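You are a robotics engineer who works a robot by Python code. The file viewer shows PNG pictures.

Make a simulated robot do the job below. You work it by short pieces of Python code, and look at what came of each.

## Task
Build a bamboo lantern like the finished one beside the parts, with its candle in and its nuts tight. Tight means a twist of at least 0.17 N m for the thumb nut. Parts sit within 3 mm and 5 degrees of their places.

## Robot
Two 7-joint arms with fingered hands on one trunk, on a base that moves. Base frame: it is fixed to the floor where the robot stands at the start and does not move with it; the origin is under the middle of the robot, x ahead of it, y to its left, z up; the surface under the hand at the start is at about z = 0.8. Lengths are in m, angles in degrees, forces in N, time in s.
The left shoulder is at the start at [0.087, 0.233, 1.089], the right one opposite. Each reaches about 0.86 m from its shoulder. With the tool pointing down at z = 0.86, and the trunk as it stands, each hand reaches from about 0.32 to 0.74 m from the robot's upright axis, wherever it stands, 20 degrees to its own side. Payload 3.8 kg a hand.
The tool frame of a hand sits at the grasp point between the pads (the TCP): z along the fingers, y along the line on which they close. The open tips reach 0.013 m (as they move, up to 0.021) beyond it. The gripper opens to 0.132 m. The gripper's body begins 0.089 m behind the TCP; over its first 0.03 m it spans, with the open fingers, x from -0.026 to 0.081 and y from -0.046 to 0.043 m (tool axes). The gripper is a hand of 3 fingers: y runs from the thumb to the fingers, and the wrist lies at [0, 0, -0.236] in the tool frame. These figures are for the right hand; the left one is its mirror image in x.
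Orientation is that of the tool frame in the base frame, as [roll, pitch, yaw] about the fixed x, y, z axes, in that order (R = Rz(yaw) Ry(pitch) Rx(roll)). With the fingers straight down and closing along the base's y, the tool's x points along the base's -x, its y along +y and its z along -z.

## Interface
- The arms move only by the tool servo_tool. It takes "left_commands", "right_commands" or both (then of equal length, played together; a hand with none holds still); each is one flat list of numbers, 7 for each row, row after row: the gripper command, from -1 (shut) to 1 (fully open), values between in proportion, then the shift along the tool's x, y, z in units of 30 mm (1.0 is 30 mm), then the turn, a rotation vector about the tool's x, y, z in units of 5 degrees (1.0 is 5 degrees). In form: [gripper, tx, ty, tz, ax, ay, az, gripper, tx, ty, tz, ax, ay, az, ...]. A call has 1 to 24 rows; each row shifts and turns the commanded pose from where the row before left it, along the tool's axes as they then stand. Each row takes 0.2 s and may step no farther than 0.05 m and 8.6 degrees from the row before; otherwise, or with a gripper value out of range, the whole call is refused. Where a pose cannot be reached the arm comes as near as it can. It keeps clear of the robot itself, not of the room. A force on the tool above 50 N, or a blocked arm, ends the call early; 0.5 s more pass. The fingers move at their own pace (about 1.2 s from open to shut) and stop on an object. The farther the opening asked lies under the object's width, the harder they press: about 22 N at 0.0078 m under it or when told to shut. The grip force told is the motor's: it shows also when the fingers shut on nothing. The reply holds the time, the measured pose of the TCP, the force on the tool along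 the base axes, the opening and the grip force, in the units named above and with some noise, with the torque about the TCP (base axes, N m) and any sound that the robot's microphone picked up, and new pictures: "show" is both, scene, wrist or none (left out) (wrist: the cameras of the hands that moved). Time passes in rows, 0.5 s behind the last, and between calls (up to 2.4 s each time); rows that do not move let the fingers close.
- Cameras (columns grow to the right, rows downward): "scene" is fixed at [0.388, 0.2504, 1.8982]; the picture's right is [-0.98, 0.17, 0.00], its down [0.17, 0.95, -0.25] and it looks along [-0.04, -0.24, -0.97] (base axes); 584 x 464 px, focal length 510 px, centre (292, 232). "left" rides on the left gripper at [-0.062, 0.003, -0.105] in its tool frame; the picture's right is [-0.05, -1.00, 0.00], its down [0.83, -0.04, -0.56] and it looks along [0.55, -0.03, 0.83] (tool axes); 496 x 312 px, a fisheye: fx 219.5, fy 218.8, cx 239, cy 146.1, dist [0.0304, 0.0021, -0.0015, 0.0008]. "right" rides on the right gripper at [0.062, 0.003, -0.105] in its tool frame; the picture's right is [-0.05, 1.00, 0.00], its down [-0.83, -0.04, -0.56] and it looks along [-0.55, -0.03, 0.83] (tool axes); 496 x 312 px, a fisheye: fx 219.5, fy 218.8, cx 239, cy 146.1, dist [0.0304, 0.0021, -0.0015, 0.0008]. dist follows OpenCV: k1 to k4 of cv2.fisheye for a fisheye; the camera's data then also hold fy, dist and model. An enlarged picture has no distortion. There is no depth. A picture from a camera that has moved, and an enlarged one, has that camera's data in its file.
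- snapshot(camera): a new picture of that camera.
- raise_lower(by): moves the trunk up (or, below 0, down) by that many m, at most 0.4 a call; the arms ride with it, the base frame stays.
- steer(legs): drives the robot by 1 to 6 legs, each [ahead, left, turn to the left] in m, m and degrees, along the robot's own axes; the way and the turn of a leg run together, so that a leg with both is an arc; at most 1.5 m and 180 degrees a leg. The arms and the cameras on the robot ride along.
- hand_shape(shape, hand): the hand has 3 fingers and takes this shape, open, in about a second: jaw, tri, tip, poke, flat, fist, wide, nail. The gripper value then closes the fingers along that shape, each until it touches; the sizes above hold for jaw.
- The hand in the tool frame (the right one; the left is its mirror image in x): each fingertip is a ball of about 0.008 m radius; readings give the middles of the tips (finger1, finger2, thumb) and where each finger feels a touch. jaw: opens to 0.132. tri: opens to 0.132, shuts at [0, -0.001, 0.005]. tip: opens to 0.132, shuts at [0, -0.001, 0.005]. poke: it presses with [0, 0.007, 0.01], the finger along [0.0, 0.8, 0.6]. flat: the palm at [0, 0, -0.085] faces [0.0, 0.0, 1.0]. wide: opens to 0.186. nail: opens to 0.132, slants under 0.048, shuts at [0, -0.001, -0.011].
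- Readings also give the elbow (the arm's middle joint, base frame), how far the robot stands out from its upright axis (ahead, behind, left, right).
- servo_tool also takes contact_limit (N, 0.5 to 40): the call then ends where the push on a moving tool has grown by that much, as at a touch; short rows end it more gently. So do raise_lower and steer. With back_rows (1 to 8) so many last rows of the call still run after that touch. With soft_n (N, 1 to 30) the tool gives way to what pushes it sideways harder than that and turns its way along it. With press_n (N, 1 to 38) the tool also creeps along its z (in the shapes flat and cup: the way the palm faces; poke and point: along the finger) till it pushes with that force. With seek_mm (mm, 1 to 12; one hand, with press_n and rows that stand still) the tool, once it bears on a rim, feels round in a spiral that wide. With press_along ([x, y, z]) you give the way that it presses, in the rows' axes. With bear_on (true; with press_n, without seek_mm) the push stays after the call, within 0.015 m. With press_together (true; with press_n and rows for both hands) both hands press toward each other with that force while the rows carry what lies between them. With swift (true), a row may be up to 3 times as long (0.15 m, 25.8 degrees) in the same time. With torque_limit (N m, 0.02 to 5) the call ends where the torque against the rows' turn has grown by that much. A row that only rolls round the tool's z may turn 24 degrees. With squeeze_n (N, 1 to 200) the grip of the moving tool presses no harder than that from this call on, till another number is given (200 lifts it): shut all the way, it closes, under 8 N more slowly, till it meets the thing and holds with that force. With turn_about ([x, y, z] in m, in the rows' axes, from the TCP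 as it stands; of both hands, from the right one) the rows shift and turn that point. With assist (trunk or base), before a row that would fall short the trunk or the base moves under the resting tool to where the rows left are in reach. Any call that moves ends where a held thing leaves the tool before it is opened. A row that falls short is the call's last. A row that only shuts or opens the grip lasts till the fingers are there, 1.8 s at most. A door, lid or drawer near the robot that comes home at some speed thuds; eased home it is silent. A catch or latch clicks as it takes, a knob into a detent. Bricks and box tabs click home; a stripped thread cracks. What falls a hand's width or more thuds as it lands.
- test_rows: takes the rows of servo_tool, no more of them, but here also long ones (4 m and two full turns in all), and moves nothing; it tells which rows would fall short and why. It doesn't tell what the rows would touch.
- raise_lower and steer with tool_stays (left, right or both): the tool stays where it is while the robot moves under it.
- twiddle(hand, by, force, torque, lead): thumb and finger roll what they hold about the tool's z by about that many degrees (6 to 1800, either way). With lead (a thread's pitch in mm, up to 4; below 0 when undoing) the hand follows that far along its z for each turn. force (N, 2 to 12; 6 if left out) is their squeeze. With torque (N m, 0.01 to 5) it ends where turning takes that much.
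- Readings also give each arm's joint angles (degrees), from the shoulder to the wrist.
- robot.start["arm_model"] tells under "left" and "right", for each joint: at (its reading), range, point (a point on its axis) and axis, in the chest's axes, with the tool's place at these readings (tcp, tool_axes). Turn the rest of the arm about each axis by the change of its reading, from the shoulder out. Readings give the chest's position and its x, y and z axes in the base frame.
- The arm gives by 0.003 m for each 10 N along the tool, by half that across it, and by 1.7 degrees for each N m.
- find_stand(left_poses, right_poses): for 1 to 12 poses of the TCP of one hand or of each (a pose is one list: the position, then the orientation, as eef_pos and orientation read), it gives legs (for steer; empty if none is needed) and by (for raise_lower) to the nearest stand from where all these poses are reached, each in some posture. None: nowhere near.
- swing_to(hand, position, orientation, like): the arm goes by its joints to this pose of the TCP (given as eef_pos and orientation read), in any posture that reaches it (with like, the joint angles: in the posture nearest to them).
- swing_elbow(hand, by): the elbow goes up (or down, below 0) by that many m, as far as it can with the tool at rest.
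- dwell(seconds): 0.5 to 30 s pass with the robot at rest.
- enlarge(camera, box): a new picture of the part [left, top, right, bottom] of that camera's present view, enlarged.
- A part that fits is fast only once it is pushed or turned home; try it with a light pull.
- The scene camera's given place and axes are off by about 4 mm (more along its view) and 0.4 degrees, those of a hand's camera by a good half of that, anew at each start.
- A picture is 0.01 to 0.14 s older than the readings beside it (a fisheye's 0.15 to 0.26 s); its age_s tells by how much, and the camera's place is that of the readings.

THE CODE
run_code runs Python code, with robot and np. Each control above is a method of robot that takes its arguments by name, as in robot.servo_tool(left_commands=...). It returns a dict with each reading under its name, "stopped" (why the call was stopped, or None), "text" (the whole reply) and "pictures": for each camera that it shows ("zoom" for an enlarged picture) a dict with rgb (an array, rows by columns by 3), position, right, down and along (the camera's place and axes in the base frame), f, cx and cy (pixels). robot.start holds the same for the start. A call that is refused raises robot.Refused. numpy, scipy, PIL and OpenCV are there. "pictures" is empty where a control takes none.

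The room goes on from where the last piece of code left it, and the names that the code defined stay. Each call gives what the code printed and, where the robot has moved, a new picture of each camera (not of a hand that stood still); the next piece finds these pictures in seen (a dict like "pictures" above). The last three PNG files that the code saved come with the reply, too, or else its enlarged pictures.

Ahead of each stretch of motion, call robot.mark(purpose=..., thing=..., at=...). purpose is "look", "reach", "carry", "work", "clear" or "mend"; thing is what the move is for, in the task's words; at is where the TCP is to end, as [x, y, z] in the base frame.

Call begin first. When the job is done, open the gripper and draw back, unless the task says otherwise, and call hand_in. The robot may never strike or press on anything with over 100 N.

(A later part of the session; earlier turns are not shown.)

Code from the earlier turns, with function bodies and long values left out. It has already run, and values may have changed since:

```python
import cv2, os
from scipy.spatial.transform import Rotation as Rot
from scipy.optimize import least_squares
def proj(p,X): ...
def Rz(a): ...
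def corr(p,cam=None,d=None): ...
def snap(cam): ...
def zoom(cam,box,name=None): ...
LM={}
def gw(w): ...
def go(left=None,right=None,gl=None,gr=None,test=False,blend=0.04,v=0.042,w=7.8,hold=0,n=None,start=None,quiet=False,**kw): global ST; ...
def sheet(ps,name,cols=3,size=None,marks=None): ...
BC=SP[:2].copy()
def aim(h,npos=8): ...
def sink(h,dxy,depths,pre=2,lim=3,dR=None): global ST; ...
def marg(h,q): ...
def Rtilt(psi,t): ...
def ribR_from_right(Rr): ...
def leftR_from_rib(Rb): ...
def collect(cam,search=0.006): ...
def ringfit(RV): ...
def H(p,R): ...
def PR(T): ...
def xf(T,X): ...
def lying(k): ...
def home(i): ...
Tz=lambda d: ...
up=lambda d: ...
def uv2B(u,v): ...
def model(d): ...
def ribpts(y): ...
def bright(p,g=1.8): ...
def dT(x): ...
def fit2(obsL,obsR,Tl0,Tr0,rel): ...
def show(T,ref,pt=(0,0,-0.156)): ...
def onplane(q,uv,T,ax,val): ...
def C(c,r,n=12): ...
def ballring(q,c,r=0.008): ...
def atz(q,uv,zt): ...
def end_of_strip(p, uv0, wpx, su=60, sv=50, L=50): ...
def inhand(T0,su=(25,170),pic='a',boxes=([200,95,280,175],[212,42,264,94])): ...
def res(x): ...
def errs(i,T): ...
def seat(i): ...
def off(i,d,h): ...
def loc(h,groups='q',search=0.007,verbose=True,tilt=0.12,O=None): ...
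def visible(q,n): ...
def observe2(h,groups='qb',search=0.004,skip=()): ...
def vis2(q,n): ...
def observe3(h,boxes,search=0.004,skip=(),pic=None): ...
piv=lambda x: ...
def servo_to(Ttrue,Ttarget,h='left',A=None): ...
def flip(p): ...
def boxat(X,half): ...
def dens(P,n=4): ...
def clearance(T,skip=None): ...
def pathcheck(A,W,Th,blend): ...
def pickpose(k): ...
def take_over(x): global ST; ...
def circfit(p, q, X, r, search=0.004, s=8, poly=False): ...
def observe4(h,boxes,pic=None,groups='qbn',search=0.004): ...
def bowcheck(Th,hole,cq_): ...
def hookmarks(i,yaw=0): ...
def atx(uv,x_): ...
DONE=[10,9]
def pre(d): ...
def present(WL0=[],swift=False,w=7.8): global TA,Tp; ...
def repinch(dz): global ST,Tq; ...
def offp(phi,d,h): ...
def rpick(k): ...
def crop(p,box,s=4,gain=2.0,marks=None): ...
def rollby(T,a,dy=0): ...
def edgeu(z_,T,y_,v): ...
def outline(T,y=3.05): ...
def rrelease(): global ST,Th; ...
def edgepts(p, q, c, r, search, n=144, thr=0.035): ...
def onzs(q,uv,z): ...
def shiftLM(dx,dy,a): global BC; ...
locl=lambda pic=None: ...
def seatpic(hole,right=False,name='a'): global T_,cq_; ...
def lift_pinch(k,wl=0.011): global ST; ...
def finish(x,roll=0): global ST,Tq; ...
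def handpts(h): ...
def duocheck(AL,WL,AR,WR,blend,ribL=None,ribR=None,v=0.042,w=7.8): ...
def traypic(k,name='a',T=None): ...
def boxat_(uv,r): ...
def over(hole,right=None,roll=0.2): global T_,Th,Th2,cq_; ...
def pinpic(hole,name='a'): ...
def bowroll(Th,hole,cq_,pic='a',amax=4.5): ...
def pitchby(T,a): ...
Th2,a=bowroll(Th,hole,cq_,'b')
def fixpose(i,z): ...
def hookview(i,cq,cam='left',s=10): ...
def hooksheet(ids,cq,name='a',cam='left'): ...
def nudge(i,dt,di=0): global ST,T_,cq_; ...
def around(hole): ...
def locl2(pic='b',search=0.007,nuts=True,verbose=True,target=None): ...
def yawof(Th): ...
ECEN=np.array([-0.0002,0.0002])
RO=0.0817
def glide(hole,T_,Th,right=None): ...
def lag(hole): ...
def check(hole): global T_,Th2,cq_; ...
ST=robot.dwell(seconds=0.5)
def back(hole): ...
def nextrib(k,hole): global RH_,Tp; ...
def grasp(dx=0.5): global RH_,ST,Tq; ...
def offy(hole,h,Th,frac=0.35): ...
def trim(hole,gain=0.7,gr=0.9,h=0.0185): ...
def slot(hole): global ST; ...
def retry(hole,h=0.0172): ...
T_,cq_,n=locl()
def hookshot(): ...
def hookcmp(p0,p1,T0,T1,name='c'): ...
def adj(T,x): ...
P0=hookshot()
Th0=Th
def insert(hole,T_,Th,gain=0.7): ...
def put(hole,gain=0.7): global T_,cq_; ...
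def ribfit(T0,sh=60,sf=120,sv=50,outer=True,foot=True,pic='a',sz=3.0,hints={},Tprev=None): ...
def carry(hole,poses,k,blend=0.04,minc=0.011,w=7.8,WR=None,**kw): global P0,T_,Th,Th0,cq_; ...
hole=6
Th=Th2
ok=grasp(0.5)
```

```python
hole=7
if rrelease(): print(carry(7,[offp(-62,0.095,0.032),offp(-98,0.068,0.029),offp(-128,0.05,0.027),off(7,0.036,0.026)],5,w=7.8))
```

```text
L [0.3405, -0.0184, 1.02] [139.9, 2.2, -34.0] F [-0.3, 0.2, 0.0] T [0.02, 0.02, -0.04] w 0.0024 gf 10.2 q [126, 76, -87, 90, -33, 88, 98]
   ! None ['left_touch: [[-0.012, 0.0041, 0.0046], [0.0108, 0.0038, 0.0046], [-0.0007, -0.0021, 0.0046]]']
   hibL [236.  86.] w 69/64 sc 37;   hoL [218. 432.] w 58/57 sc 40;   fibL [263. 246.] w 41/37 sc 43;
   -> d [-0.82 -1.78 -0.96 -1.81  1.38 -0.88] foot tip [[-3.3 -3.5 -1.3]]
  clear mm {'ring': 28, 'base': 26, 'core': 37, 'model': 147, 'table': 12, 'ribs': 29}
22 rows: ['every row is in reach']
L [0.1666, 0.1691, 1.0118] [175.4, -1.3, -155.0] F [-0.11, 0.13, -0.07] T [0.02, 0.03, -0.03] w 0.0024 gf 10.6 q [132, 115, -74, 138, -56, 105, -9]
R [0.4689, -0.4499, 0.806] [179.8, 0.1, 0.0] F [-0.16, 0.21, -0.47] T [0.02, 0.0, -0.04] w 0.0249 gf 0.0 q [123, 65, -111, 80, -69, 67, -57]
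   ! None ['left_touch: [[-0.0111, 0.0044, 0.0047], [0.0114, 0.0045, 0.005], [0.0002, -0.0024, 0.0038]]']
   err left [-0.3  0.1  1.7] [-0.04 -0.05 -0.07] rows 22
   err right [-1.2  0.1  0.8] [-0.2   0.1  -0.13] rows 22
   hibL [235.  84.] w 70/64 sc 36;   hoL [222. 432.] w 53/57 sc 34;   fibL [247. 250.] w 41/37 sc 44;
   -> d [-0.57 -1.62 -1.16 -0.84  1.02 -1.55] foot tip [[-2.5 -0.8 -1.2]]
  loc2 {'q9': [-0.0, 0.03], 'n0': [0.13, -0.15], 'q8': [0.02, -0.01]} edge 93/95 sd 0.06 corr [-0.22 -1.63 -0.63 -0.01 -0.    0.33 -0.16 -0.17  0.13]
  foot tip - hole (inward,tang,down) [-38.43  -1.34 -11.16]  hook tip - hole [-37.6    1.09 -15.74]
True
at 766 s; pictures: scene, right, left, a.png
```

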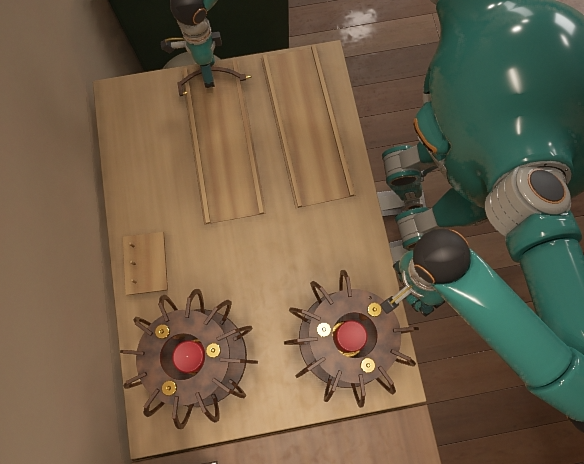

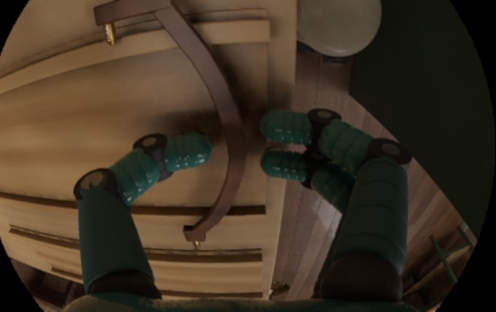

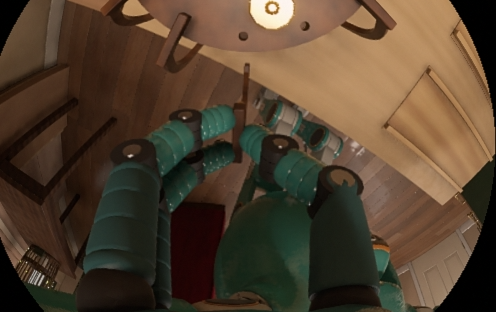

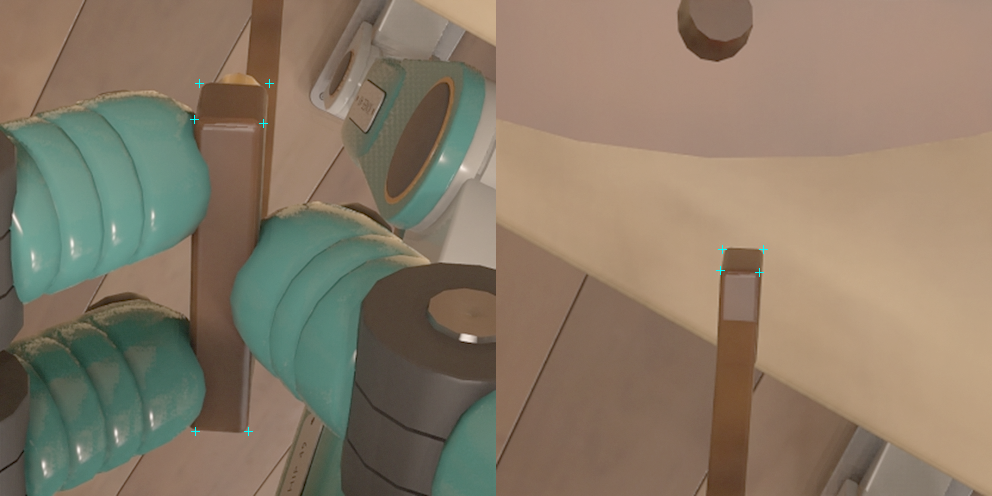

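```python
glide(hole,T_,Th); check(hole); P1=hookshot(); hookcmp(P0,P1,Th0,Th2)
```

```text
L [0.2001, 0.1872, 1.0036] [176.2, -1.3, -155.4] F [0.35, -0.39, 0.03] T [0.02, -0.01, -0.02] w 0.0024 gf 9.8 q [129, 114, -76, 132, -61, 104, -16]
   ! None ['left_touch: [[-0.0121, 0.004, 0.0045], [0.0111, 0.0041, 0.0043], [0.0001, -0.0019, 0.0044]]']
   err left [ 0.1  0.2 -0.1] [-0.08  0.25 -0.05] rows 8
  loc2 {'q9': [-0.03, 0.02], 'q8': [0.04, -0.01], 'n0': [0.22, -0.14]} edge 85/89 sd 0.09 corr [-1.26 -0.91 -0.67 -0.01 -0.01  0.51 -0.18 -0.06  0.13]
  foot tip - hole (inward,tang,down) [-0.54 -1.2  -4.64]  hook tip - hole [ 0.11 -0.6  -9.26]
  bow edge 234 203 side -3.05 grad -4.992 lens 211 266 pred 236 roll 0.10 True
  foot tip - hole (inward,tang,down) [-0.54 -1.49 -4.64]  hook tip - hole [ 0.11 -0.62 -9.26]
  lag deg [-0.07  0.26 -0.03] -> foot (inward,tang) [0.8 0.2]
  edges [(19.3, -0.036), (22.0, 0.032), (35.8, -0.31), (86.1, 0.077), (90.0, -0.029), (94.1, 0.159), (98.0, -0.14), (100.5, 0.206), (104.6, -0.117)]
  edges [(3.1, 0.026), (5.8, 0.02), (10.8, 0.043), (14.7, 0.035), (19.8, 0.128), (24.3, -0.015), (35.7, -0.196), (39.1, 0.02), (86.1, 0.086), (90.0, -0.028), (94.2, 0.159), (98.1, -0.139), (100.5, 0.215), (104.8, -0.123)]
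at 767 s; pictures: scene, left, a.png, b.png, c.png
```

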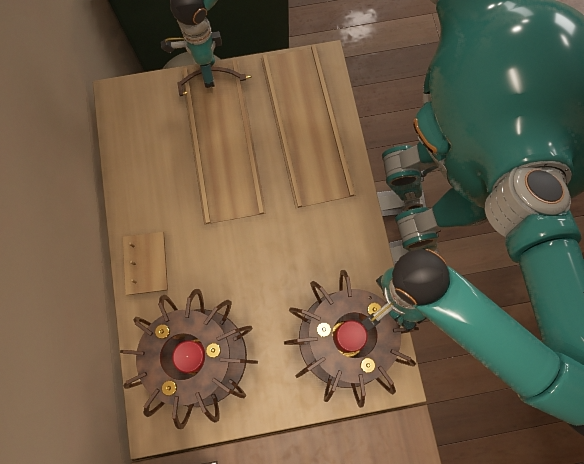

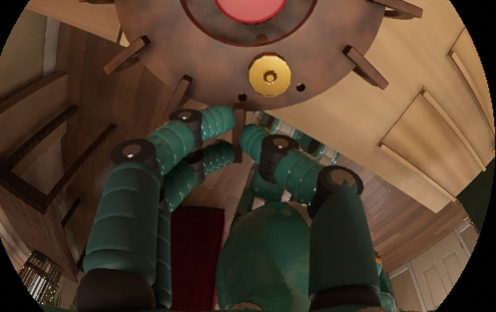

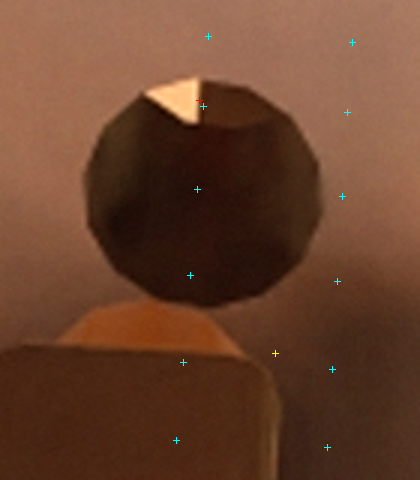

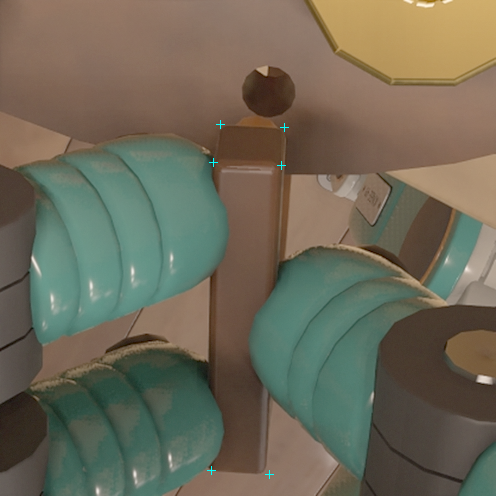

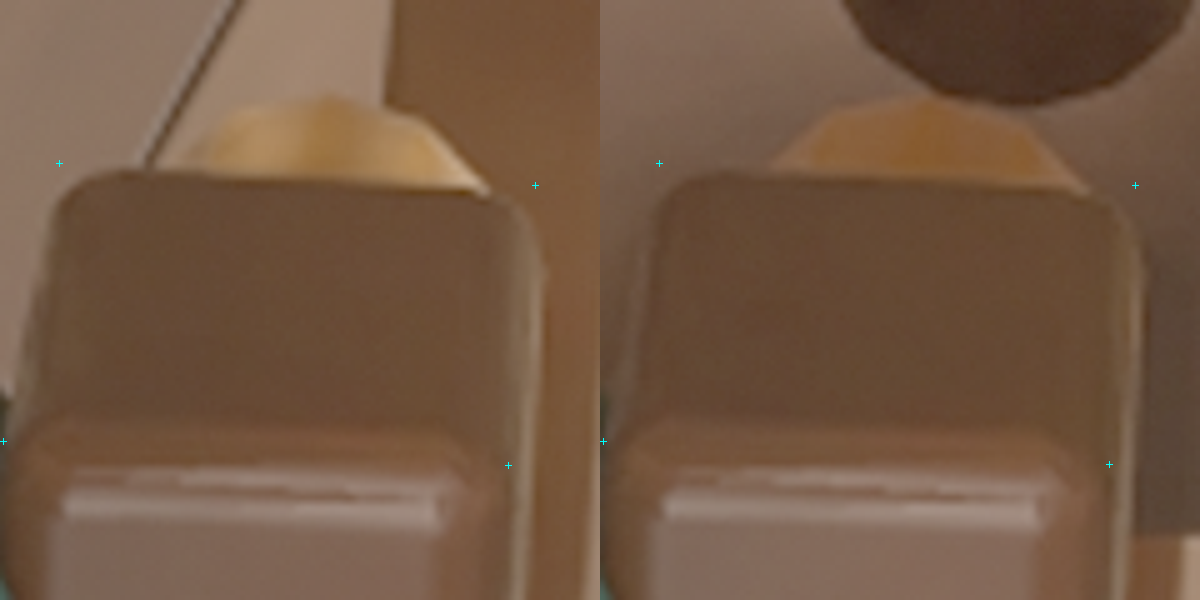

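```python
Th=Th2; put(hole,gain=1.0)
```

```text
nail gap 16.0 to seat 19.7
  aim [0.2001 0.1869 1.0036]
L [0.1996, 0.1855, 0.9877] [176.2, -1.3, -155.4] F [-1.2, 0.2, -0.4] T [0.04, -0.02, 0.02] w 0.0002 gf 10.0 q [127, 114, -77, 133, -63, 101, -16]
   ! None ['left_touch: [[-0.0123, 0.0041, 0.0039], [0.0107, 0.0045, 0.0039], [0.0001, -0.0019, 0.0025]]']
   [[-0.0111, 0.0075, 0.0038], [0.0117, 0.0065, 0.0055], [-0.0002, -0.006, 0.0025]]
  loc2 {'q9': [0.0, 0.02], 'n0': [0.26, -0.22]} edge 44/47 sd 0.08 corr [-0.22 -2.18 -0.88 -0.01 -0.01  0.54 -0.11 -0.14  0.08]
  foot tip - hole (inward,tang,down) [-0.13 -0.26 11.28]  hook tip - hole [0.71 0.64 6.68]
L [0.1996, 0.1854, 0.9878] [176.2, -1.3, -155.4] F [0.09, 0.1, 0.42] T [-0.03, -0.03, 0.01] w 0.008 gf 0.1 q [127, 114, -77, 133, -63, 101, -16]
[[-0.0115, 0.012, 0.0055], [0.012, 0.0122, 0.0054], [-0.0005, -0.0132, 0.0036]]
[6, 7, 8]
at 771 s; pictures: scene, left, a.png, b.png
```

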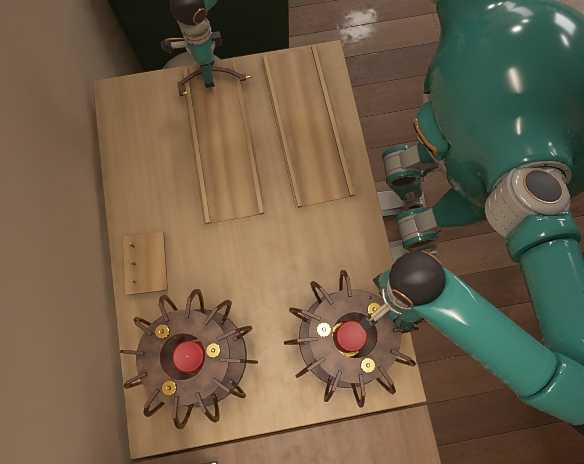

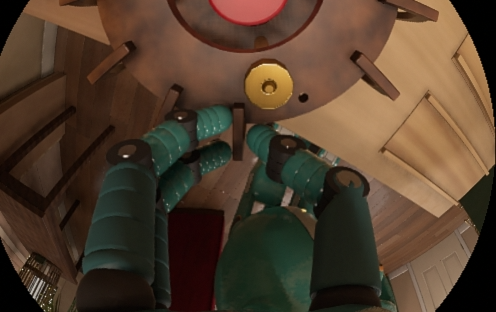

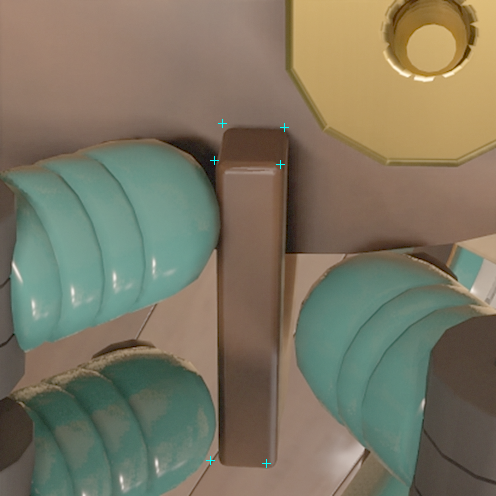

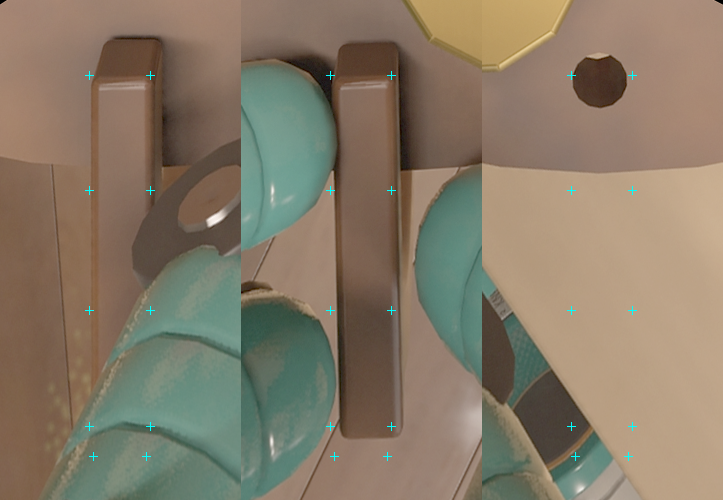

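```python
print(DONE); print(nextrib(5,7))
```

```text
[10, 9, 2, 1, 0, 11, 3, 4, 5, 6, 7]
L [0.2011, 0.1842, 1.035] [176.2, -1.3, -155.4] F [0.1, 0.2, 0.3] T [0.0, 0.01, 0.01] w 0.0242 gf 0.0 q [130, 112, -71, 128, -58, 109, -15]
R [0.4688, -0.4498, 0.8062] [179.8, 0.1, 0.0] F [-0.2, 0.3, 0.2] T [0.01, 0.01, 0.0] w 0.0056 gf 9.2 q [123, 65, -111, 80, -69, 67, -57]
   ! None ['right_touch: [[0.0113, 0.0037, -0.012], [-0.0106, 0.0028, -0.0119], [0.0006, -0.0045, -0.0133]]']
[[0.0123, 0.009, -0.0108], [-0.0126, 0.0093, -0.0111], [0.0, -0.0126, -0.0133]]
[6, 7, 8]
  duo {'hands': [568, 560, 536, 513, 480, 450, 418, 384, 352, 321, 290, 254, 216, 180, 147, 118, 86, 58, 45], 'rib': [601, 590, 562, 543, 513, 484, 444, 403, 363, 323, 283, 245, 207, 166, 123, 81, 43, 23, 19]}
  lowest point of left hand 1.007
21 rows: ['every row is in reach']
L [0.3482, -0.0102, 1.037] [139.5, 1.7, -33.9] F [-0.06, -0.49, 0.01] T [0.0, -0.02, 0.0] w 0.0242 gf 0.1 q [131, 76, -92, 87, -30, 90, 96]
R [0.3493, -0.0699, 0.9504] [-179.9, -52.1, 54.9] F [0.08, 0.35, -0.35] T [-0.03, 0.02, 0.0] w 0.0047 gf 8.6 q [131, 54, -94, 127, -133, 41, -16]
   ! None ['right_touch: [[0.0103, 0.0028, -0.0114], [-0.0097, 0.0035, -0.0108], [0.0013, -0.0049, -0.0122]]']
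   err left [-0.1 -0.2 -0.3] [ 0.21 -0.11  0.03] rows 21
   err right [-0.7  0.1  0.4] [ 0.12 -0.01 -0.02] rows 21
   hibL [280.  98.] w 59/55 sc 36;   hoL [262. 418.] w 54/50 sc 44;   fibL [272. 266.] w 36/34 sc 44;
   -> d [ 0.9   2.61 -3.41 -0.68  0.14 -0.95] foot tip [[-1.3 -4.5 -3.7]]
   hibL [256.  94.] w 60/57 sc 36;   hoL [237. 412.] w 54/52 sc 44;   fibL [241. 266.] w 37/35 sc 44;
   -> d [-0.11 -0.1   0.25 -0.03  0.03  0.17] foot tip [[ 0.  -0.   0.3]]
True
at 778 s; pictures: scene, right, left, b.png, a.png
```

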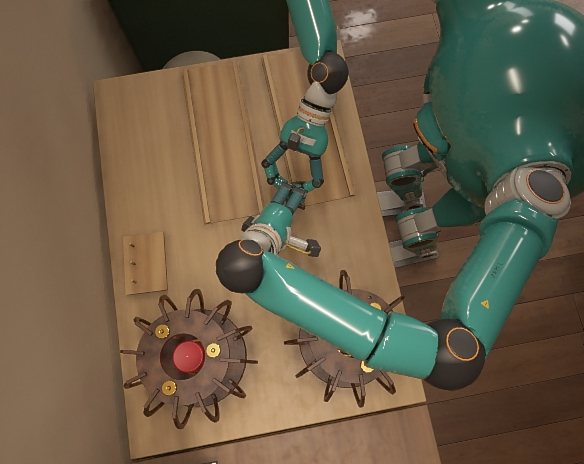

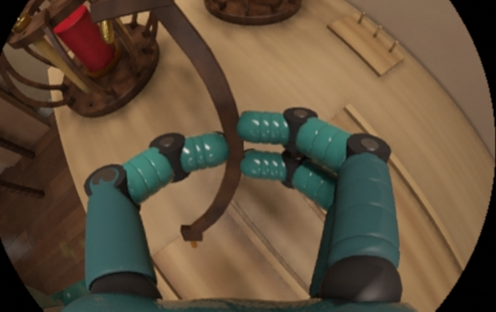

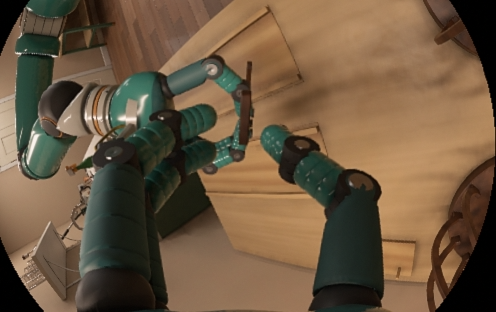

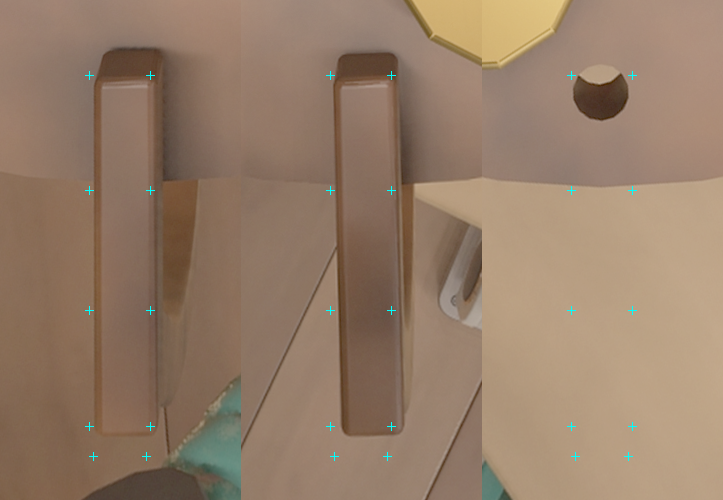

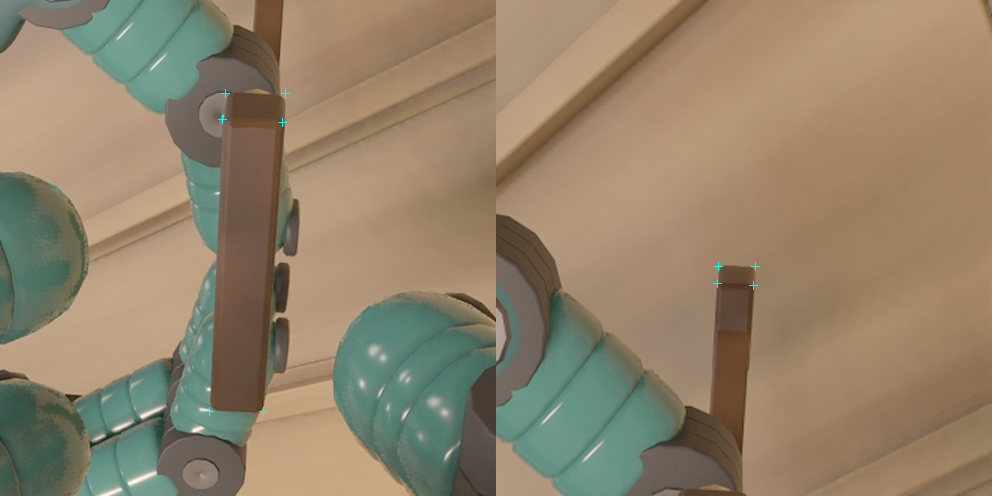

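```python
ok=grasp(1.6); print(ok, ST['left_fingertips'])
```

```text
hibL [252.  62.] w 65/64 sc 36;   hoL [230. 414.] w 60/57 sc 42;   fibL [246. 254.] w 39/37 sc 44;
   -> d [ 1.07 -0.51  0.08 -0.34  0.03 -0.25] foot tip [[-1.2 -0.5  0. ]]
L [0.3433, -0.0183, 1.0229] [139.8, 2.3, -33.4] F [0.1, 0.0, 0.29] T [0.0, -0.01, -0.02] w 0.0021 gf 9.4 q [130, 76, -92, 89, -31, 87, 97]
   ! None ['left_touch: [[-0.0111, 0.003, 0.0048], [0.0117, 0.003, 0.0044], [-0.0001, -0.0037, 0.0042]]', 'right_touch: [[0.0105, 0.0034, -0.0126], [-0.0098, 0.0032, -0.0113], [0.001, -0.0045, -0.0121]]']
   hibL [251.  62.] w 67/64 sc 34;   hoL [228. 412.] w 56/57 sc 37;   fibL [254. 254.] w 40/37 sc 44;
   -> d [ 1.16 -0.74  0.08 -0.89  0.08 -0.09] foot tip [[-1.4 -1.9 -0. ]]
True [[-0.0119, 0.0095, 0.0066], [0.0119, 0.0091, 0.0047], [-0.0003, -0.0103, 0.0043]]
at 782 s; pictures: scene, left, a.png
```

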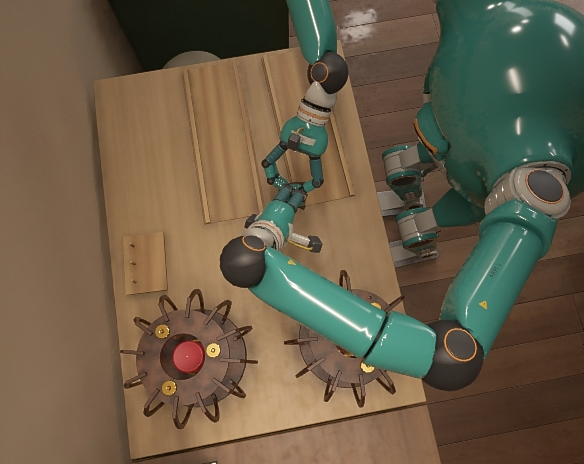

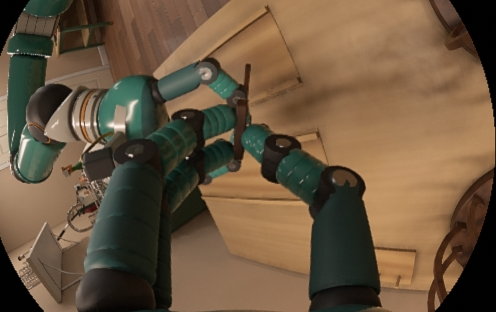

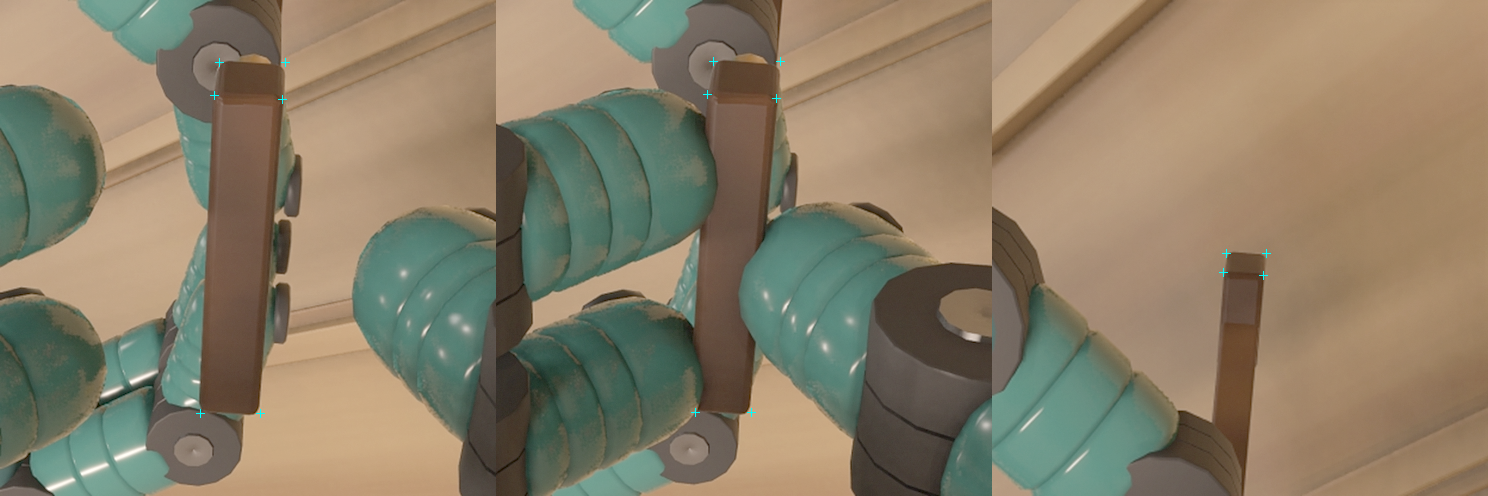

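```python
hole=8
if rrelease():
    print(carry(8,[offp(-62,0.095,0.032),offp(-98,0.070,0.029),off(8,0.038,0.026)],None,w=7.8,WR=[(np.array([0.31,-0.17,0.99]),Rtilt(72,68))]))
```

```text
L [0.3432, -0.0182, 1.0227] [139.8, 2.3, -33.4] F [-0.1, 0.5, 0.3] T [0.03, 0.0, 0.0] w 0.0021 gf 9.8 q [130, 76, -92, 89, -31, 87, 97]
   ! None ['left_touch: [[-0.0107, 0.0029, 0.0053], [0.0122, 0.0024, 0.0051], [0.0007, -0.0031, 0.004]]']
   hibL [248.  62.] w 66/64 sc 36;   hoL [228. 416.] w 54/57 sc 43;   fibL [272. 266.] w 40/37 sc 44;
   -> d [ 1.15 -0.78 -0.28 -2.08 -0.51 -1.02] foot tip [[ 0.3 -5.4 -0.7]]
  clear mm {'ring': 30, 'base': 28, 'core': 38, 'model': 147, 'table': 12, 'ribs': 29}
18 rows: ['every row is in reach']
L [0.2065, 0.118, 1.0107] [175.1, 0.5, -125.2] F [-0.29, 0.59, 0.13] T [-0.03, -0.01, 0.0] w 0.0021 gf 10.3 q [138, 101, -81, 133, -57, 101, 29]
R [0.3099, -0.1697, 0.9892] [179.8, -67.9, 72.2] F [-0.23, -0.25, 0.05] T [-0.04, 0.0, 0.0] w 0.025 gf 0.1 q [125, 84, -100, 137, -138, 5, -35]
   ! None ['left_touch: [[-0.0108, 0.003, 0.0047], [0.0124, 0.0028, 0.0049], [-0.0014, -0.0032, 0.0037]]']
   err left [ 0.4 -0.8 -0.1] [-0.02 -0.   -0.11] rows 18
   err right [-0.1  0.3 -0.8] [-0.12 -0.04  0.01] rows 18
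   hibL [251.  62.] w 69/64 sc 36;   hoL [225. 414.] w 56/58 sc 21;   fibL [266. 252.] w 40/37 sc 43;
   -> d [ 1.31 -0.86 -0.51 -1.63  0.24  0.27] foot tip [[-2.  -4.  -0.8]]
  loc2 {'q9': [0.01, 0.02]} edge 71/71 sd 0.09 corr [ 0.07 -2.21 -0.32  0.01  0.    0.41 -0.12 -0.22  0.09]
  foot tip - hole (inward,tang,down) [-37.68   0.89 -10.31]  hook tip - hole [-39.87   2.14 -15.15]
True
at 788 s; pictures: scene, right, left, a.png
```

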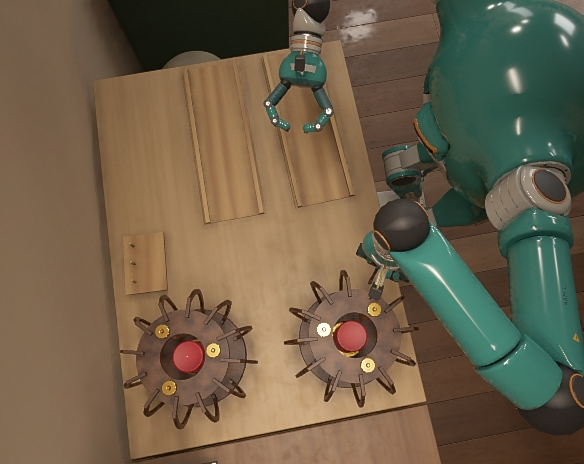

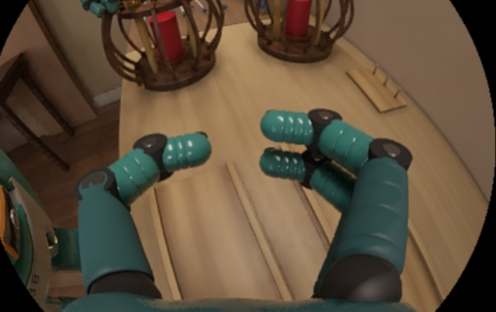

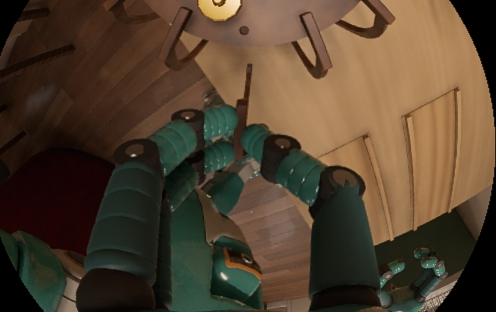

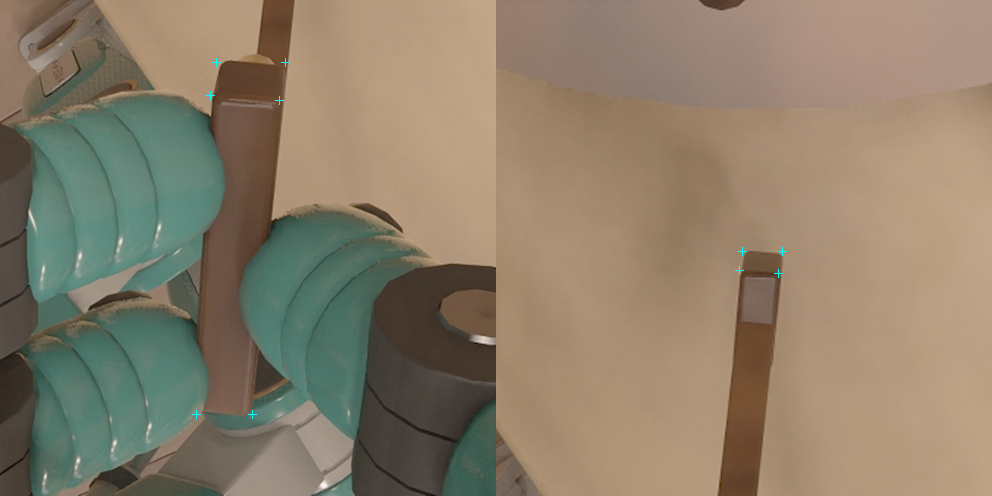

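```python
glide(hole,T_,Th); check(hole); P1=hookshot(); hookcmp(P0,P1,Th0,Th2)
```

```text
L [0.2273, 0.1531, 1.0046] [175.3, -0.1, -124.3] F [-0.02, -0.14, -0.26] T [0.0, 0.04, 0.0] w 0.0021 gf 10.1 q [134, 105, -82, 128, -61, 102, 20]
   ! None ['left_touch: [[-0.0108, 0.0031, 0.0051], [0.0122, 0.0022, 0.0053], [-0.0009, -0.0021, 0.0045]]']
   err left [ 0.5  0.1 -0.2] [ 0.28  0.04 -0.11] rows 9
  loc2 {'q9': [0.0, 0.03], 'n0': [0.34, -0.27]} edge 71/73 sd 0.07 corr [ 0.63 -0.22  0.3  -0.   -0.01  0.37 -0.17 -0.21  0.11]
  foot tip - hole (inward,tang,down) [ 1.53 -1.44 -4.99]  hook tip - hole [ 1.21 -1.02 -9.69]
  bow edge 225 221 side -3.05 grad -3.853 lens 211 268 pred 225 roll -0.02 True
  foot tip - hole (inward,tang,down) [ 1.53 -1.4  -4.99]  hook tip - hole [ 1.21 -1.01 -9.69]
  lag deg [-0.19 -0.19 -0.1 ] -> foot (inward,tang) [-0.6  0.6]
  edges [(23.3, -0.02), (26.9, 0.016), (29.0, 0.013), (35.2, -0.259), (38.9, 0.035), (79.2, -0.024), (82.6, 0.055), (90.5, 0.14), (94.0, -0.179), (96.3, 0.302), (100.4, -0.149)]
  edges [(2.2, -0.031), (3.7, -0.028), (6.1, -0.029), (8.0, -0.026), (9.8, -0.025), (15.1, 0.021), (23.4, 0.195), (31.1, 0.033), (35.1, -0.138), (39.1, 0.03), (82.4, 0.079), (86.0, -0.015), (90.3, 0.135), (94.0, -0.166), (96.4, 0.27), (100.6, -0.146)]
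at 790 s; pictures: scene, left, a.png, b.png, c.png
```

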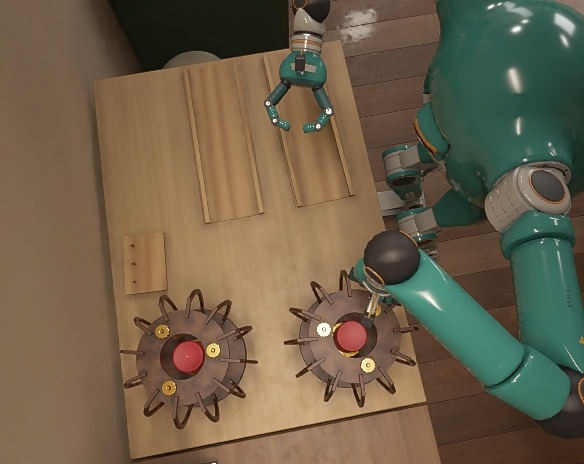

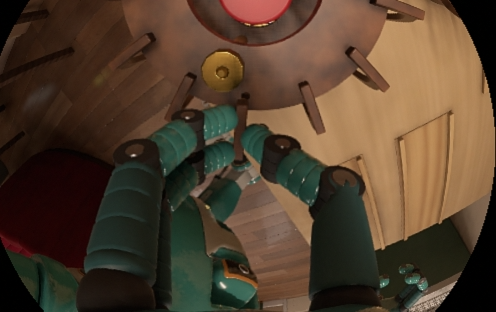

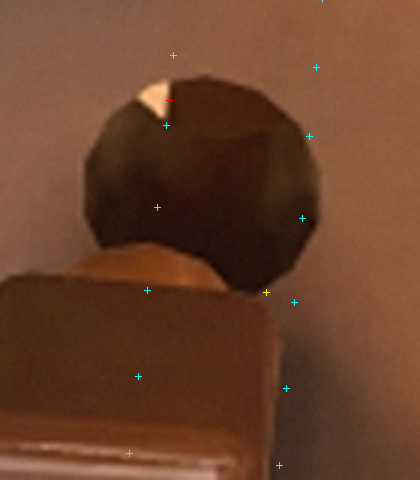

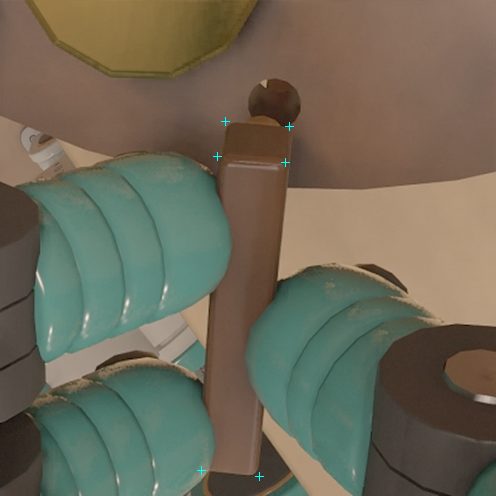

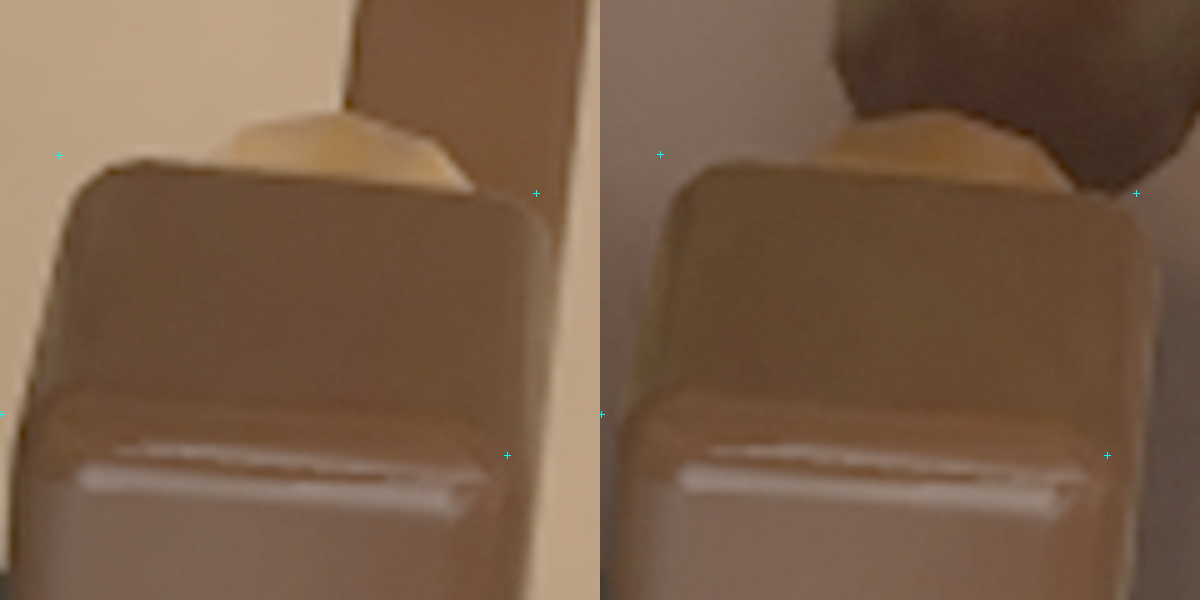

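```python
Th=Th2; put(hole,gain=0.9)
```

```text
nail gap 17.3 to seat 20.1
  aim [0.2267 0.1529 1.0048]
L [0.2274, 0.1519, 0.9888] [175.3, 0.0, -124.3] F [-1.2, 0.6, 0.4] T [0.0, 0.0, 0.01] w 0.0021 gf 9.8 q [132, 105, -82, 130, -63, 100, 20]
   ! None ['left_touch: [[-0.0107, 0.0026, 0.005], [0.0119, 0.0034, 0.0048], [0.0002, -0.003, 0.0045]]']
   [[-0.0116, 0.0096, 0.0048], [0.0119, 0.0091, 0.0047], [-0.0003, -0.0103, 0.0043]]
  loc2 {'n0': [0.28, 0.27]} edge 49/52 sd 0.12 corr [-0.11 -0.51  1.34  0.01 -0.01  0.16 -0.1  -0.09  0.03]
  foot tip - hole (inward,tang,down) [ 0.92 -0.59 10.06]  hook tip - hole [ 0.37 -0.29  5.35]
L [0.2274, 0.1518, 0.9889] [175.3, -0.1, -124.3] F [-0.08, 0.32, -0.06] T [0.02, -0.02, 0.01] w 0.0075 gf 0.1 q [132, 105, -82, 130, -63, 100, 20]
[[-0.0122, 0.0122, 0.0048], [0.012, 0.012, 0.0058], [-0.0008, -0.0128, 0.0043]]
[7, 8, 9]
at 793 s; pictures: scene, left, a.png, b.png
```

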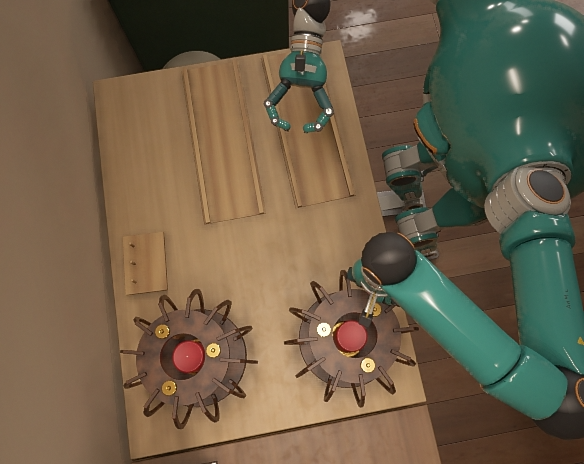

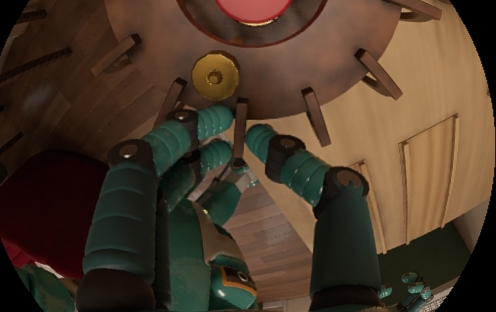

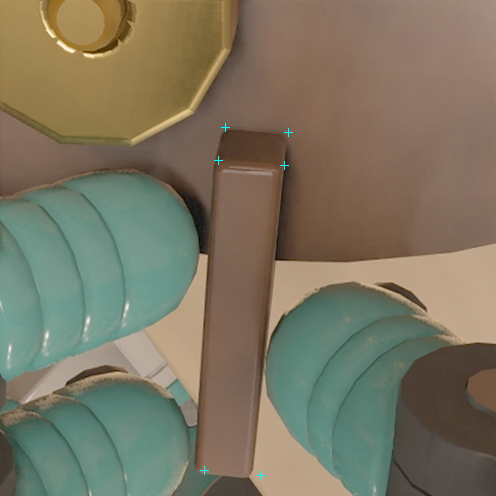

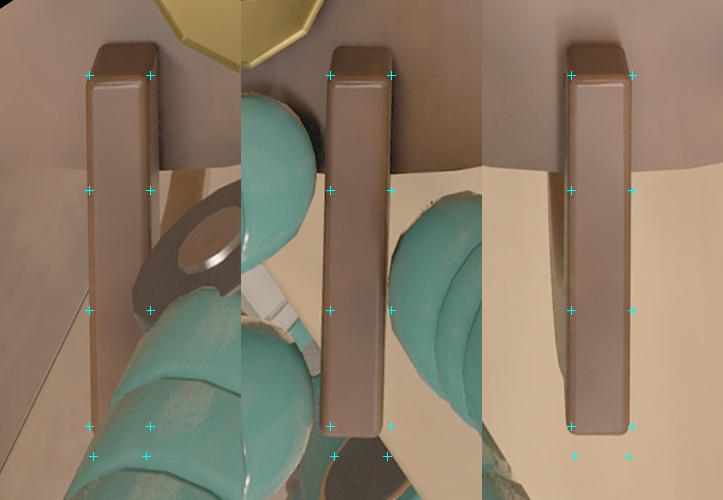

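```python
A=aim('left',4); o=np.r_[A[0][:2]-BC,0]; o/=np.linalg.norm(o)
E=np.array([0.205,0.03,1.07])
W=[(A[0]+[0,0,0.004]+o*0.001,A[1]),(A[0]+[0,0,0.045]+o*0.002,A[1]),(E,Rz(10)@A[1])]
a=dict(left=W,gl=lambda u:gw(0.011) if u<1.7 else gw(0.05),start={'left':A},blend=[0.002,0.02],v=0.022,hold=2)
if go(test=True,**a):
    robot.mark(purpose='clear',thing='lantern',at=[float(c) for c in E]); go(**a)
zs=zoom('scene',[278,262,428,412]); zm=zoom('scene',[113,282,263,432]); sheet([bright(zs,1.3),bright(zm,1.3)],'a')
```

```text
12 rows: ['every row is in reach']
L [0.2048, 0.0283, 1.0704] [175.5, -0.2, -114.3] F [-0.48, 0.03, 0.1] T [-0.01, 0.02, -0.03] w 0.0499 gf 0.0 q [147, 84, -80, 125, -47, 101, 52]
   err left [-0.2 -1.7  0.4] [-0.06 -0.09 -0.1 ] rows 12
at 796 s; pictures: scene, left, a.png
```

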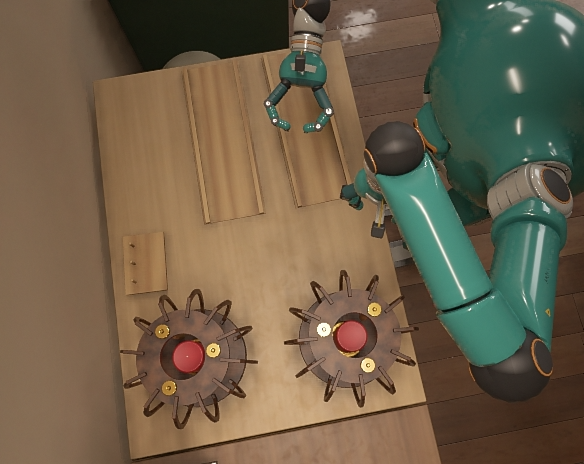

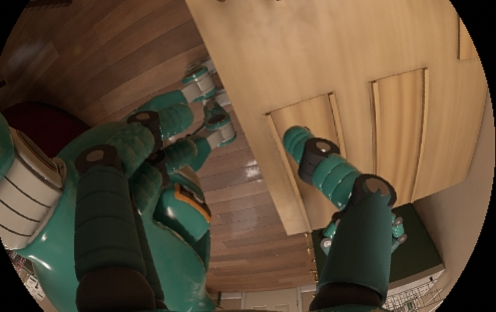

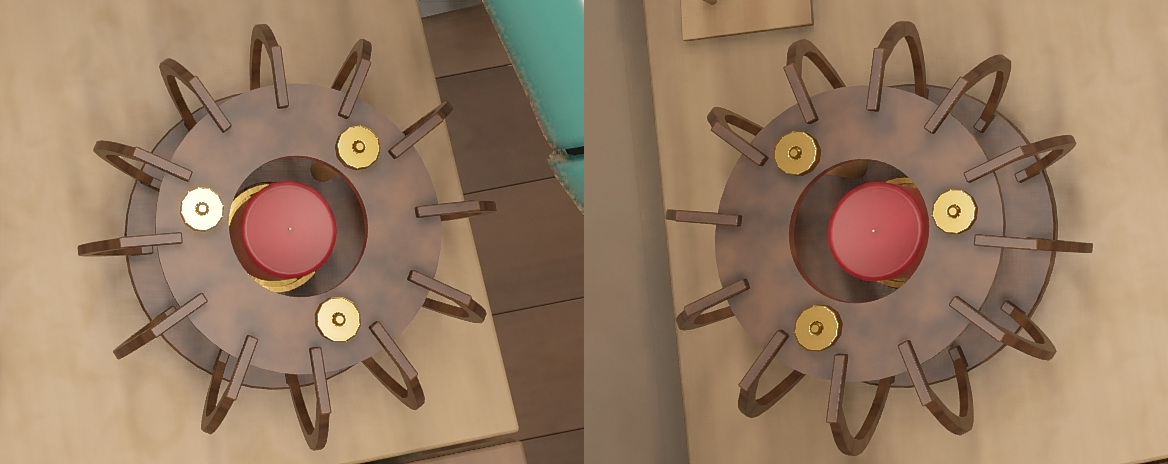

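```python
ps=[zoom('scene',bx) for bx in ([295,280,355,340],[345,280,410,340],[295,335,355,395],[345,335,410,395])]
def camS(p,e):
    q=dict(corr(p)); Q=Rot.from_rotvec([0,0,e[3]]).as_matrix(); c=np.r_[BC,0]
    q['position']=c+Q@(np.array(q['position'])-c)+e[:3]
    for k in ('right','down','along'): q[k]=Q@np.array(q[k])
    return q
e=np.zeros(4)
for sr in (0.007,0.002):
    E=[edgepts(p,camS(p,e),np.r_[BC,0.9746],RO,sr,thr=0.015) for p in ps]; N=[]
    for j,p in enumerate(ps):
        for n in ('n0','n1','n2'):
            f=circfit(p,camS(p,e),LM[n],0.0117,sr,poly=True)
            if f is not None and f[2]>0.6: N.append((j,n,f[0]))
    def res(e): return np.concatenate([(np.hypot(*(onzs(camS(p,e),uv,0.9746)[:,:2]-BC-ECEN).T)-RO)*1000/0.5 for p,uv in zip(ps,E) if len(uv)]+[(onzs(camS(ps[j],e),uv,LM[n][2])[0]-LM[n])[:2]*1000/0.2 for j,n,uv in N]+[[e[2]/0.003]])
    s=least_squares(res,e,loss='cauchy',f_scale=2,x_scale=[1e-3,1e-3,1e-3,1e-2]); e=s.x
print(e*[1000,1000,1000,57.3],[n for _,n,_ in N],np.median(np.abs(s.fun)))
def hookviewS(i,s=8):
    cq=lambda p:camS(p,e); uv=proj(cq(snap('scene')),hookmarks(i)).mean(0); p=zoom('scene',[uv[0]-22,uv[1]-22,uv[0]+22,uv[1]+22]); q=cq(p)
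    xs=np.arange(26*s,-24*s,-1)/s/1000; ys=np.arange(-12*s,12*s+1)/s/1000; YY,XX=np.meshgrid(ys,xs)
    uv=proj(q,xf(seat(i),np.stack([XX.ravel(),YY.ravel(),np.full(XX.size,-0.1602)],1))).astype(np.float32)
    im=cv2.remap(np.asarray(bright(p,1.4)['rgb']).astype(np.uint8),uv[:,0].reshape(XX.shape)-0.5,uv[:,1].reshape(XX.shape)-0.5,cv2.INTER_CUBIC)
    mk=[[(y_+12)*s,(26-x_)*s] for x_ in (18.5,1,-16.6) for y_ in (-3.05,3.05)]
    return {'rgb':im},np.array(mk)
V=[hookviewS(i) for i in range(12)]; sheet([v[0] for v in V],'a',cols=6,marks=[v[1] for v in V])
z1=zoom('right',[95,0,230,100]); z2=zoom('right',[235,0,365,80]); z3=zoom('right',[125,45,215,100]); sheet([bright(z1,1.7),bright(z2,1.7),bright(z3,1.9)],'b')
```

```text
[-0.9477 -1.13   -3.6538  0.386 ] ['n2', 'n0', 'n1'] 0.13023533656805752
at 796 s; pictures: a.png, b.png
```

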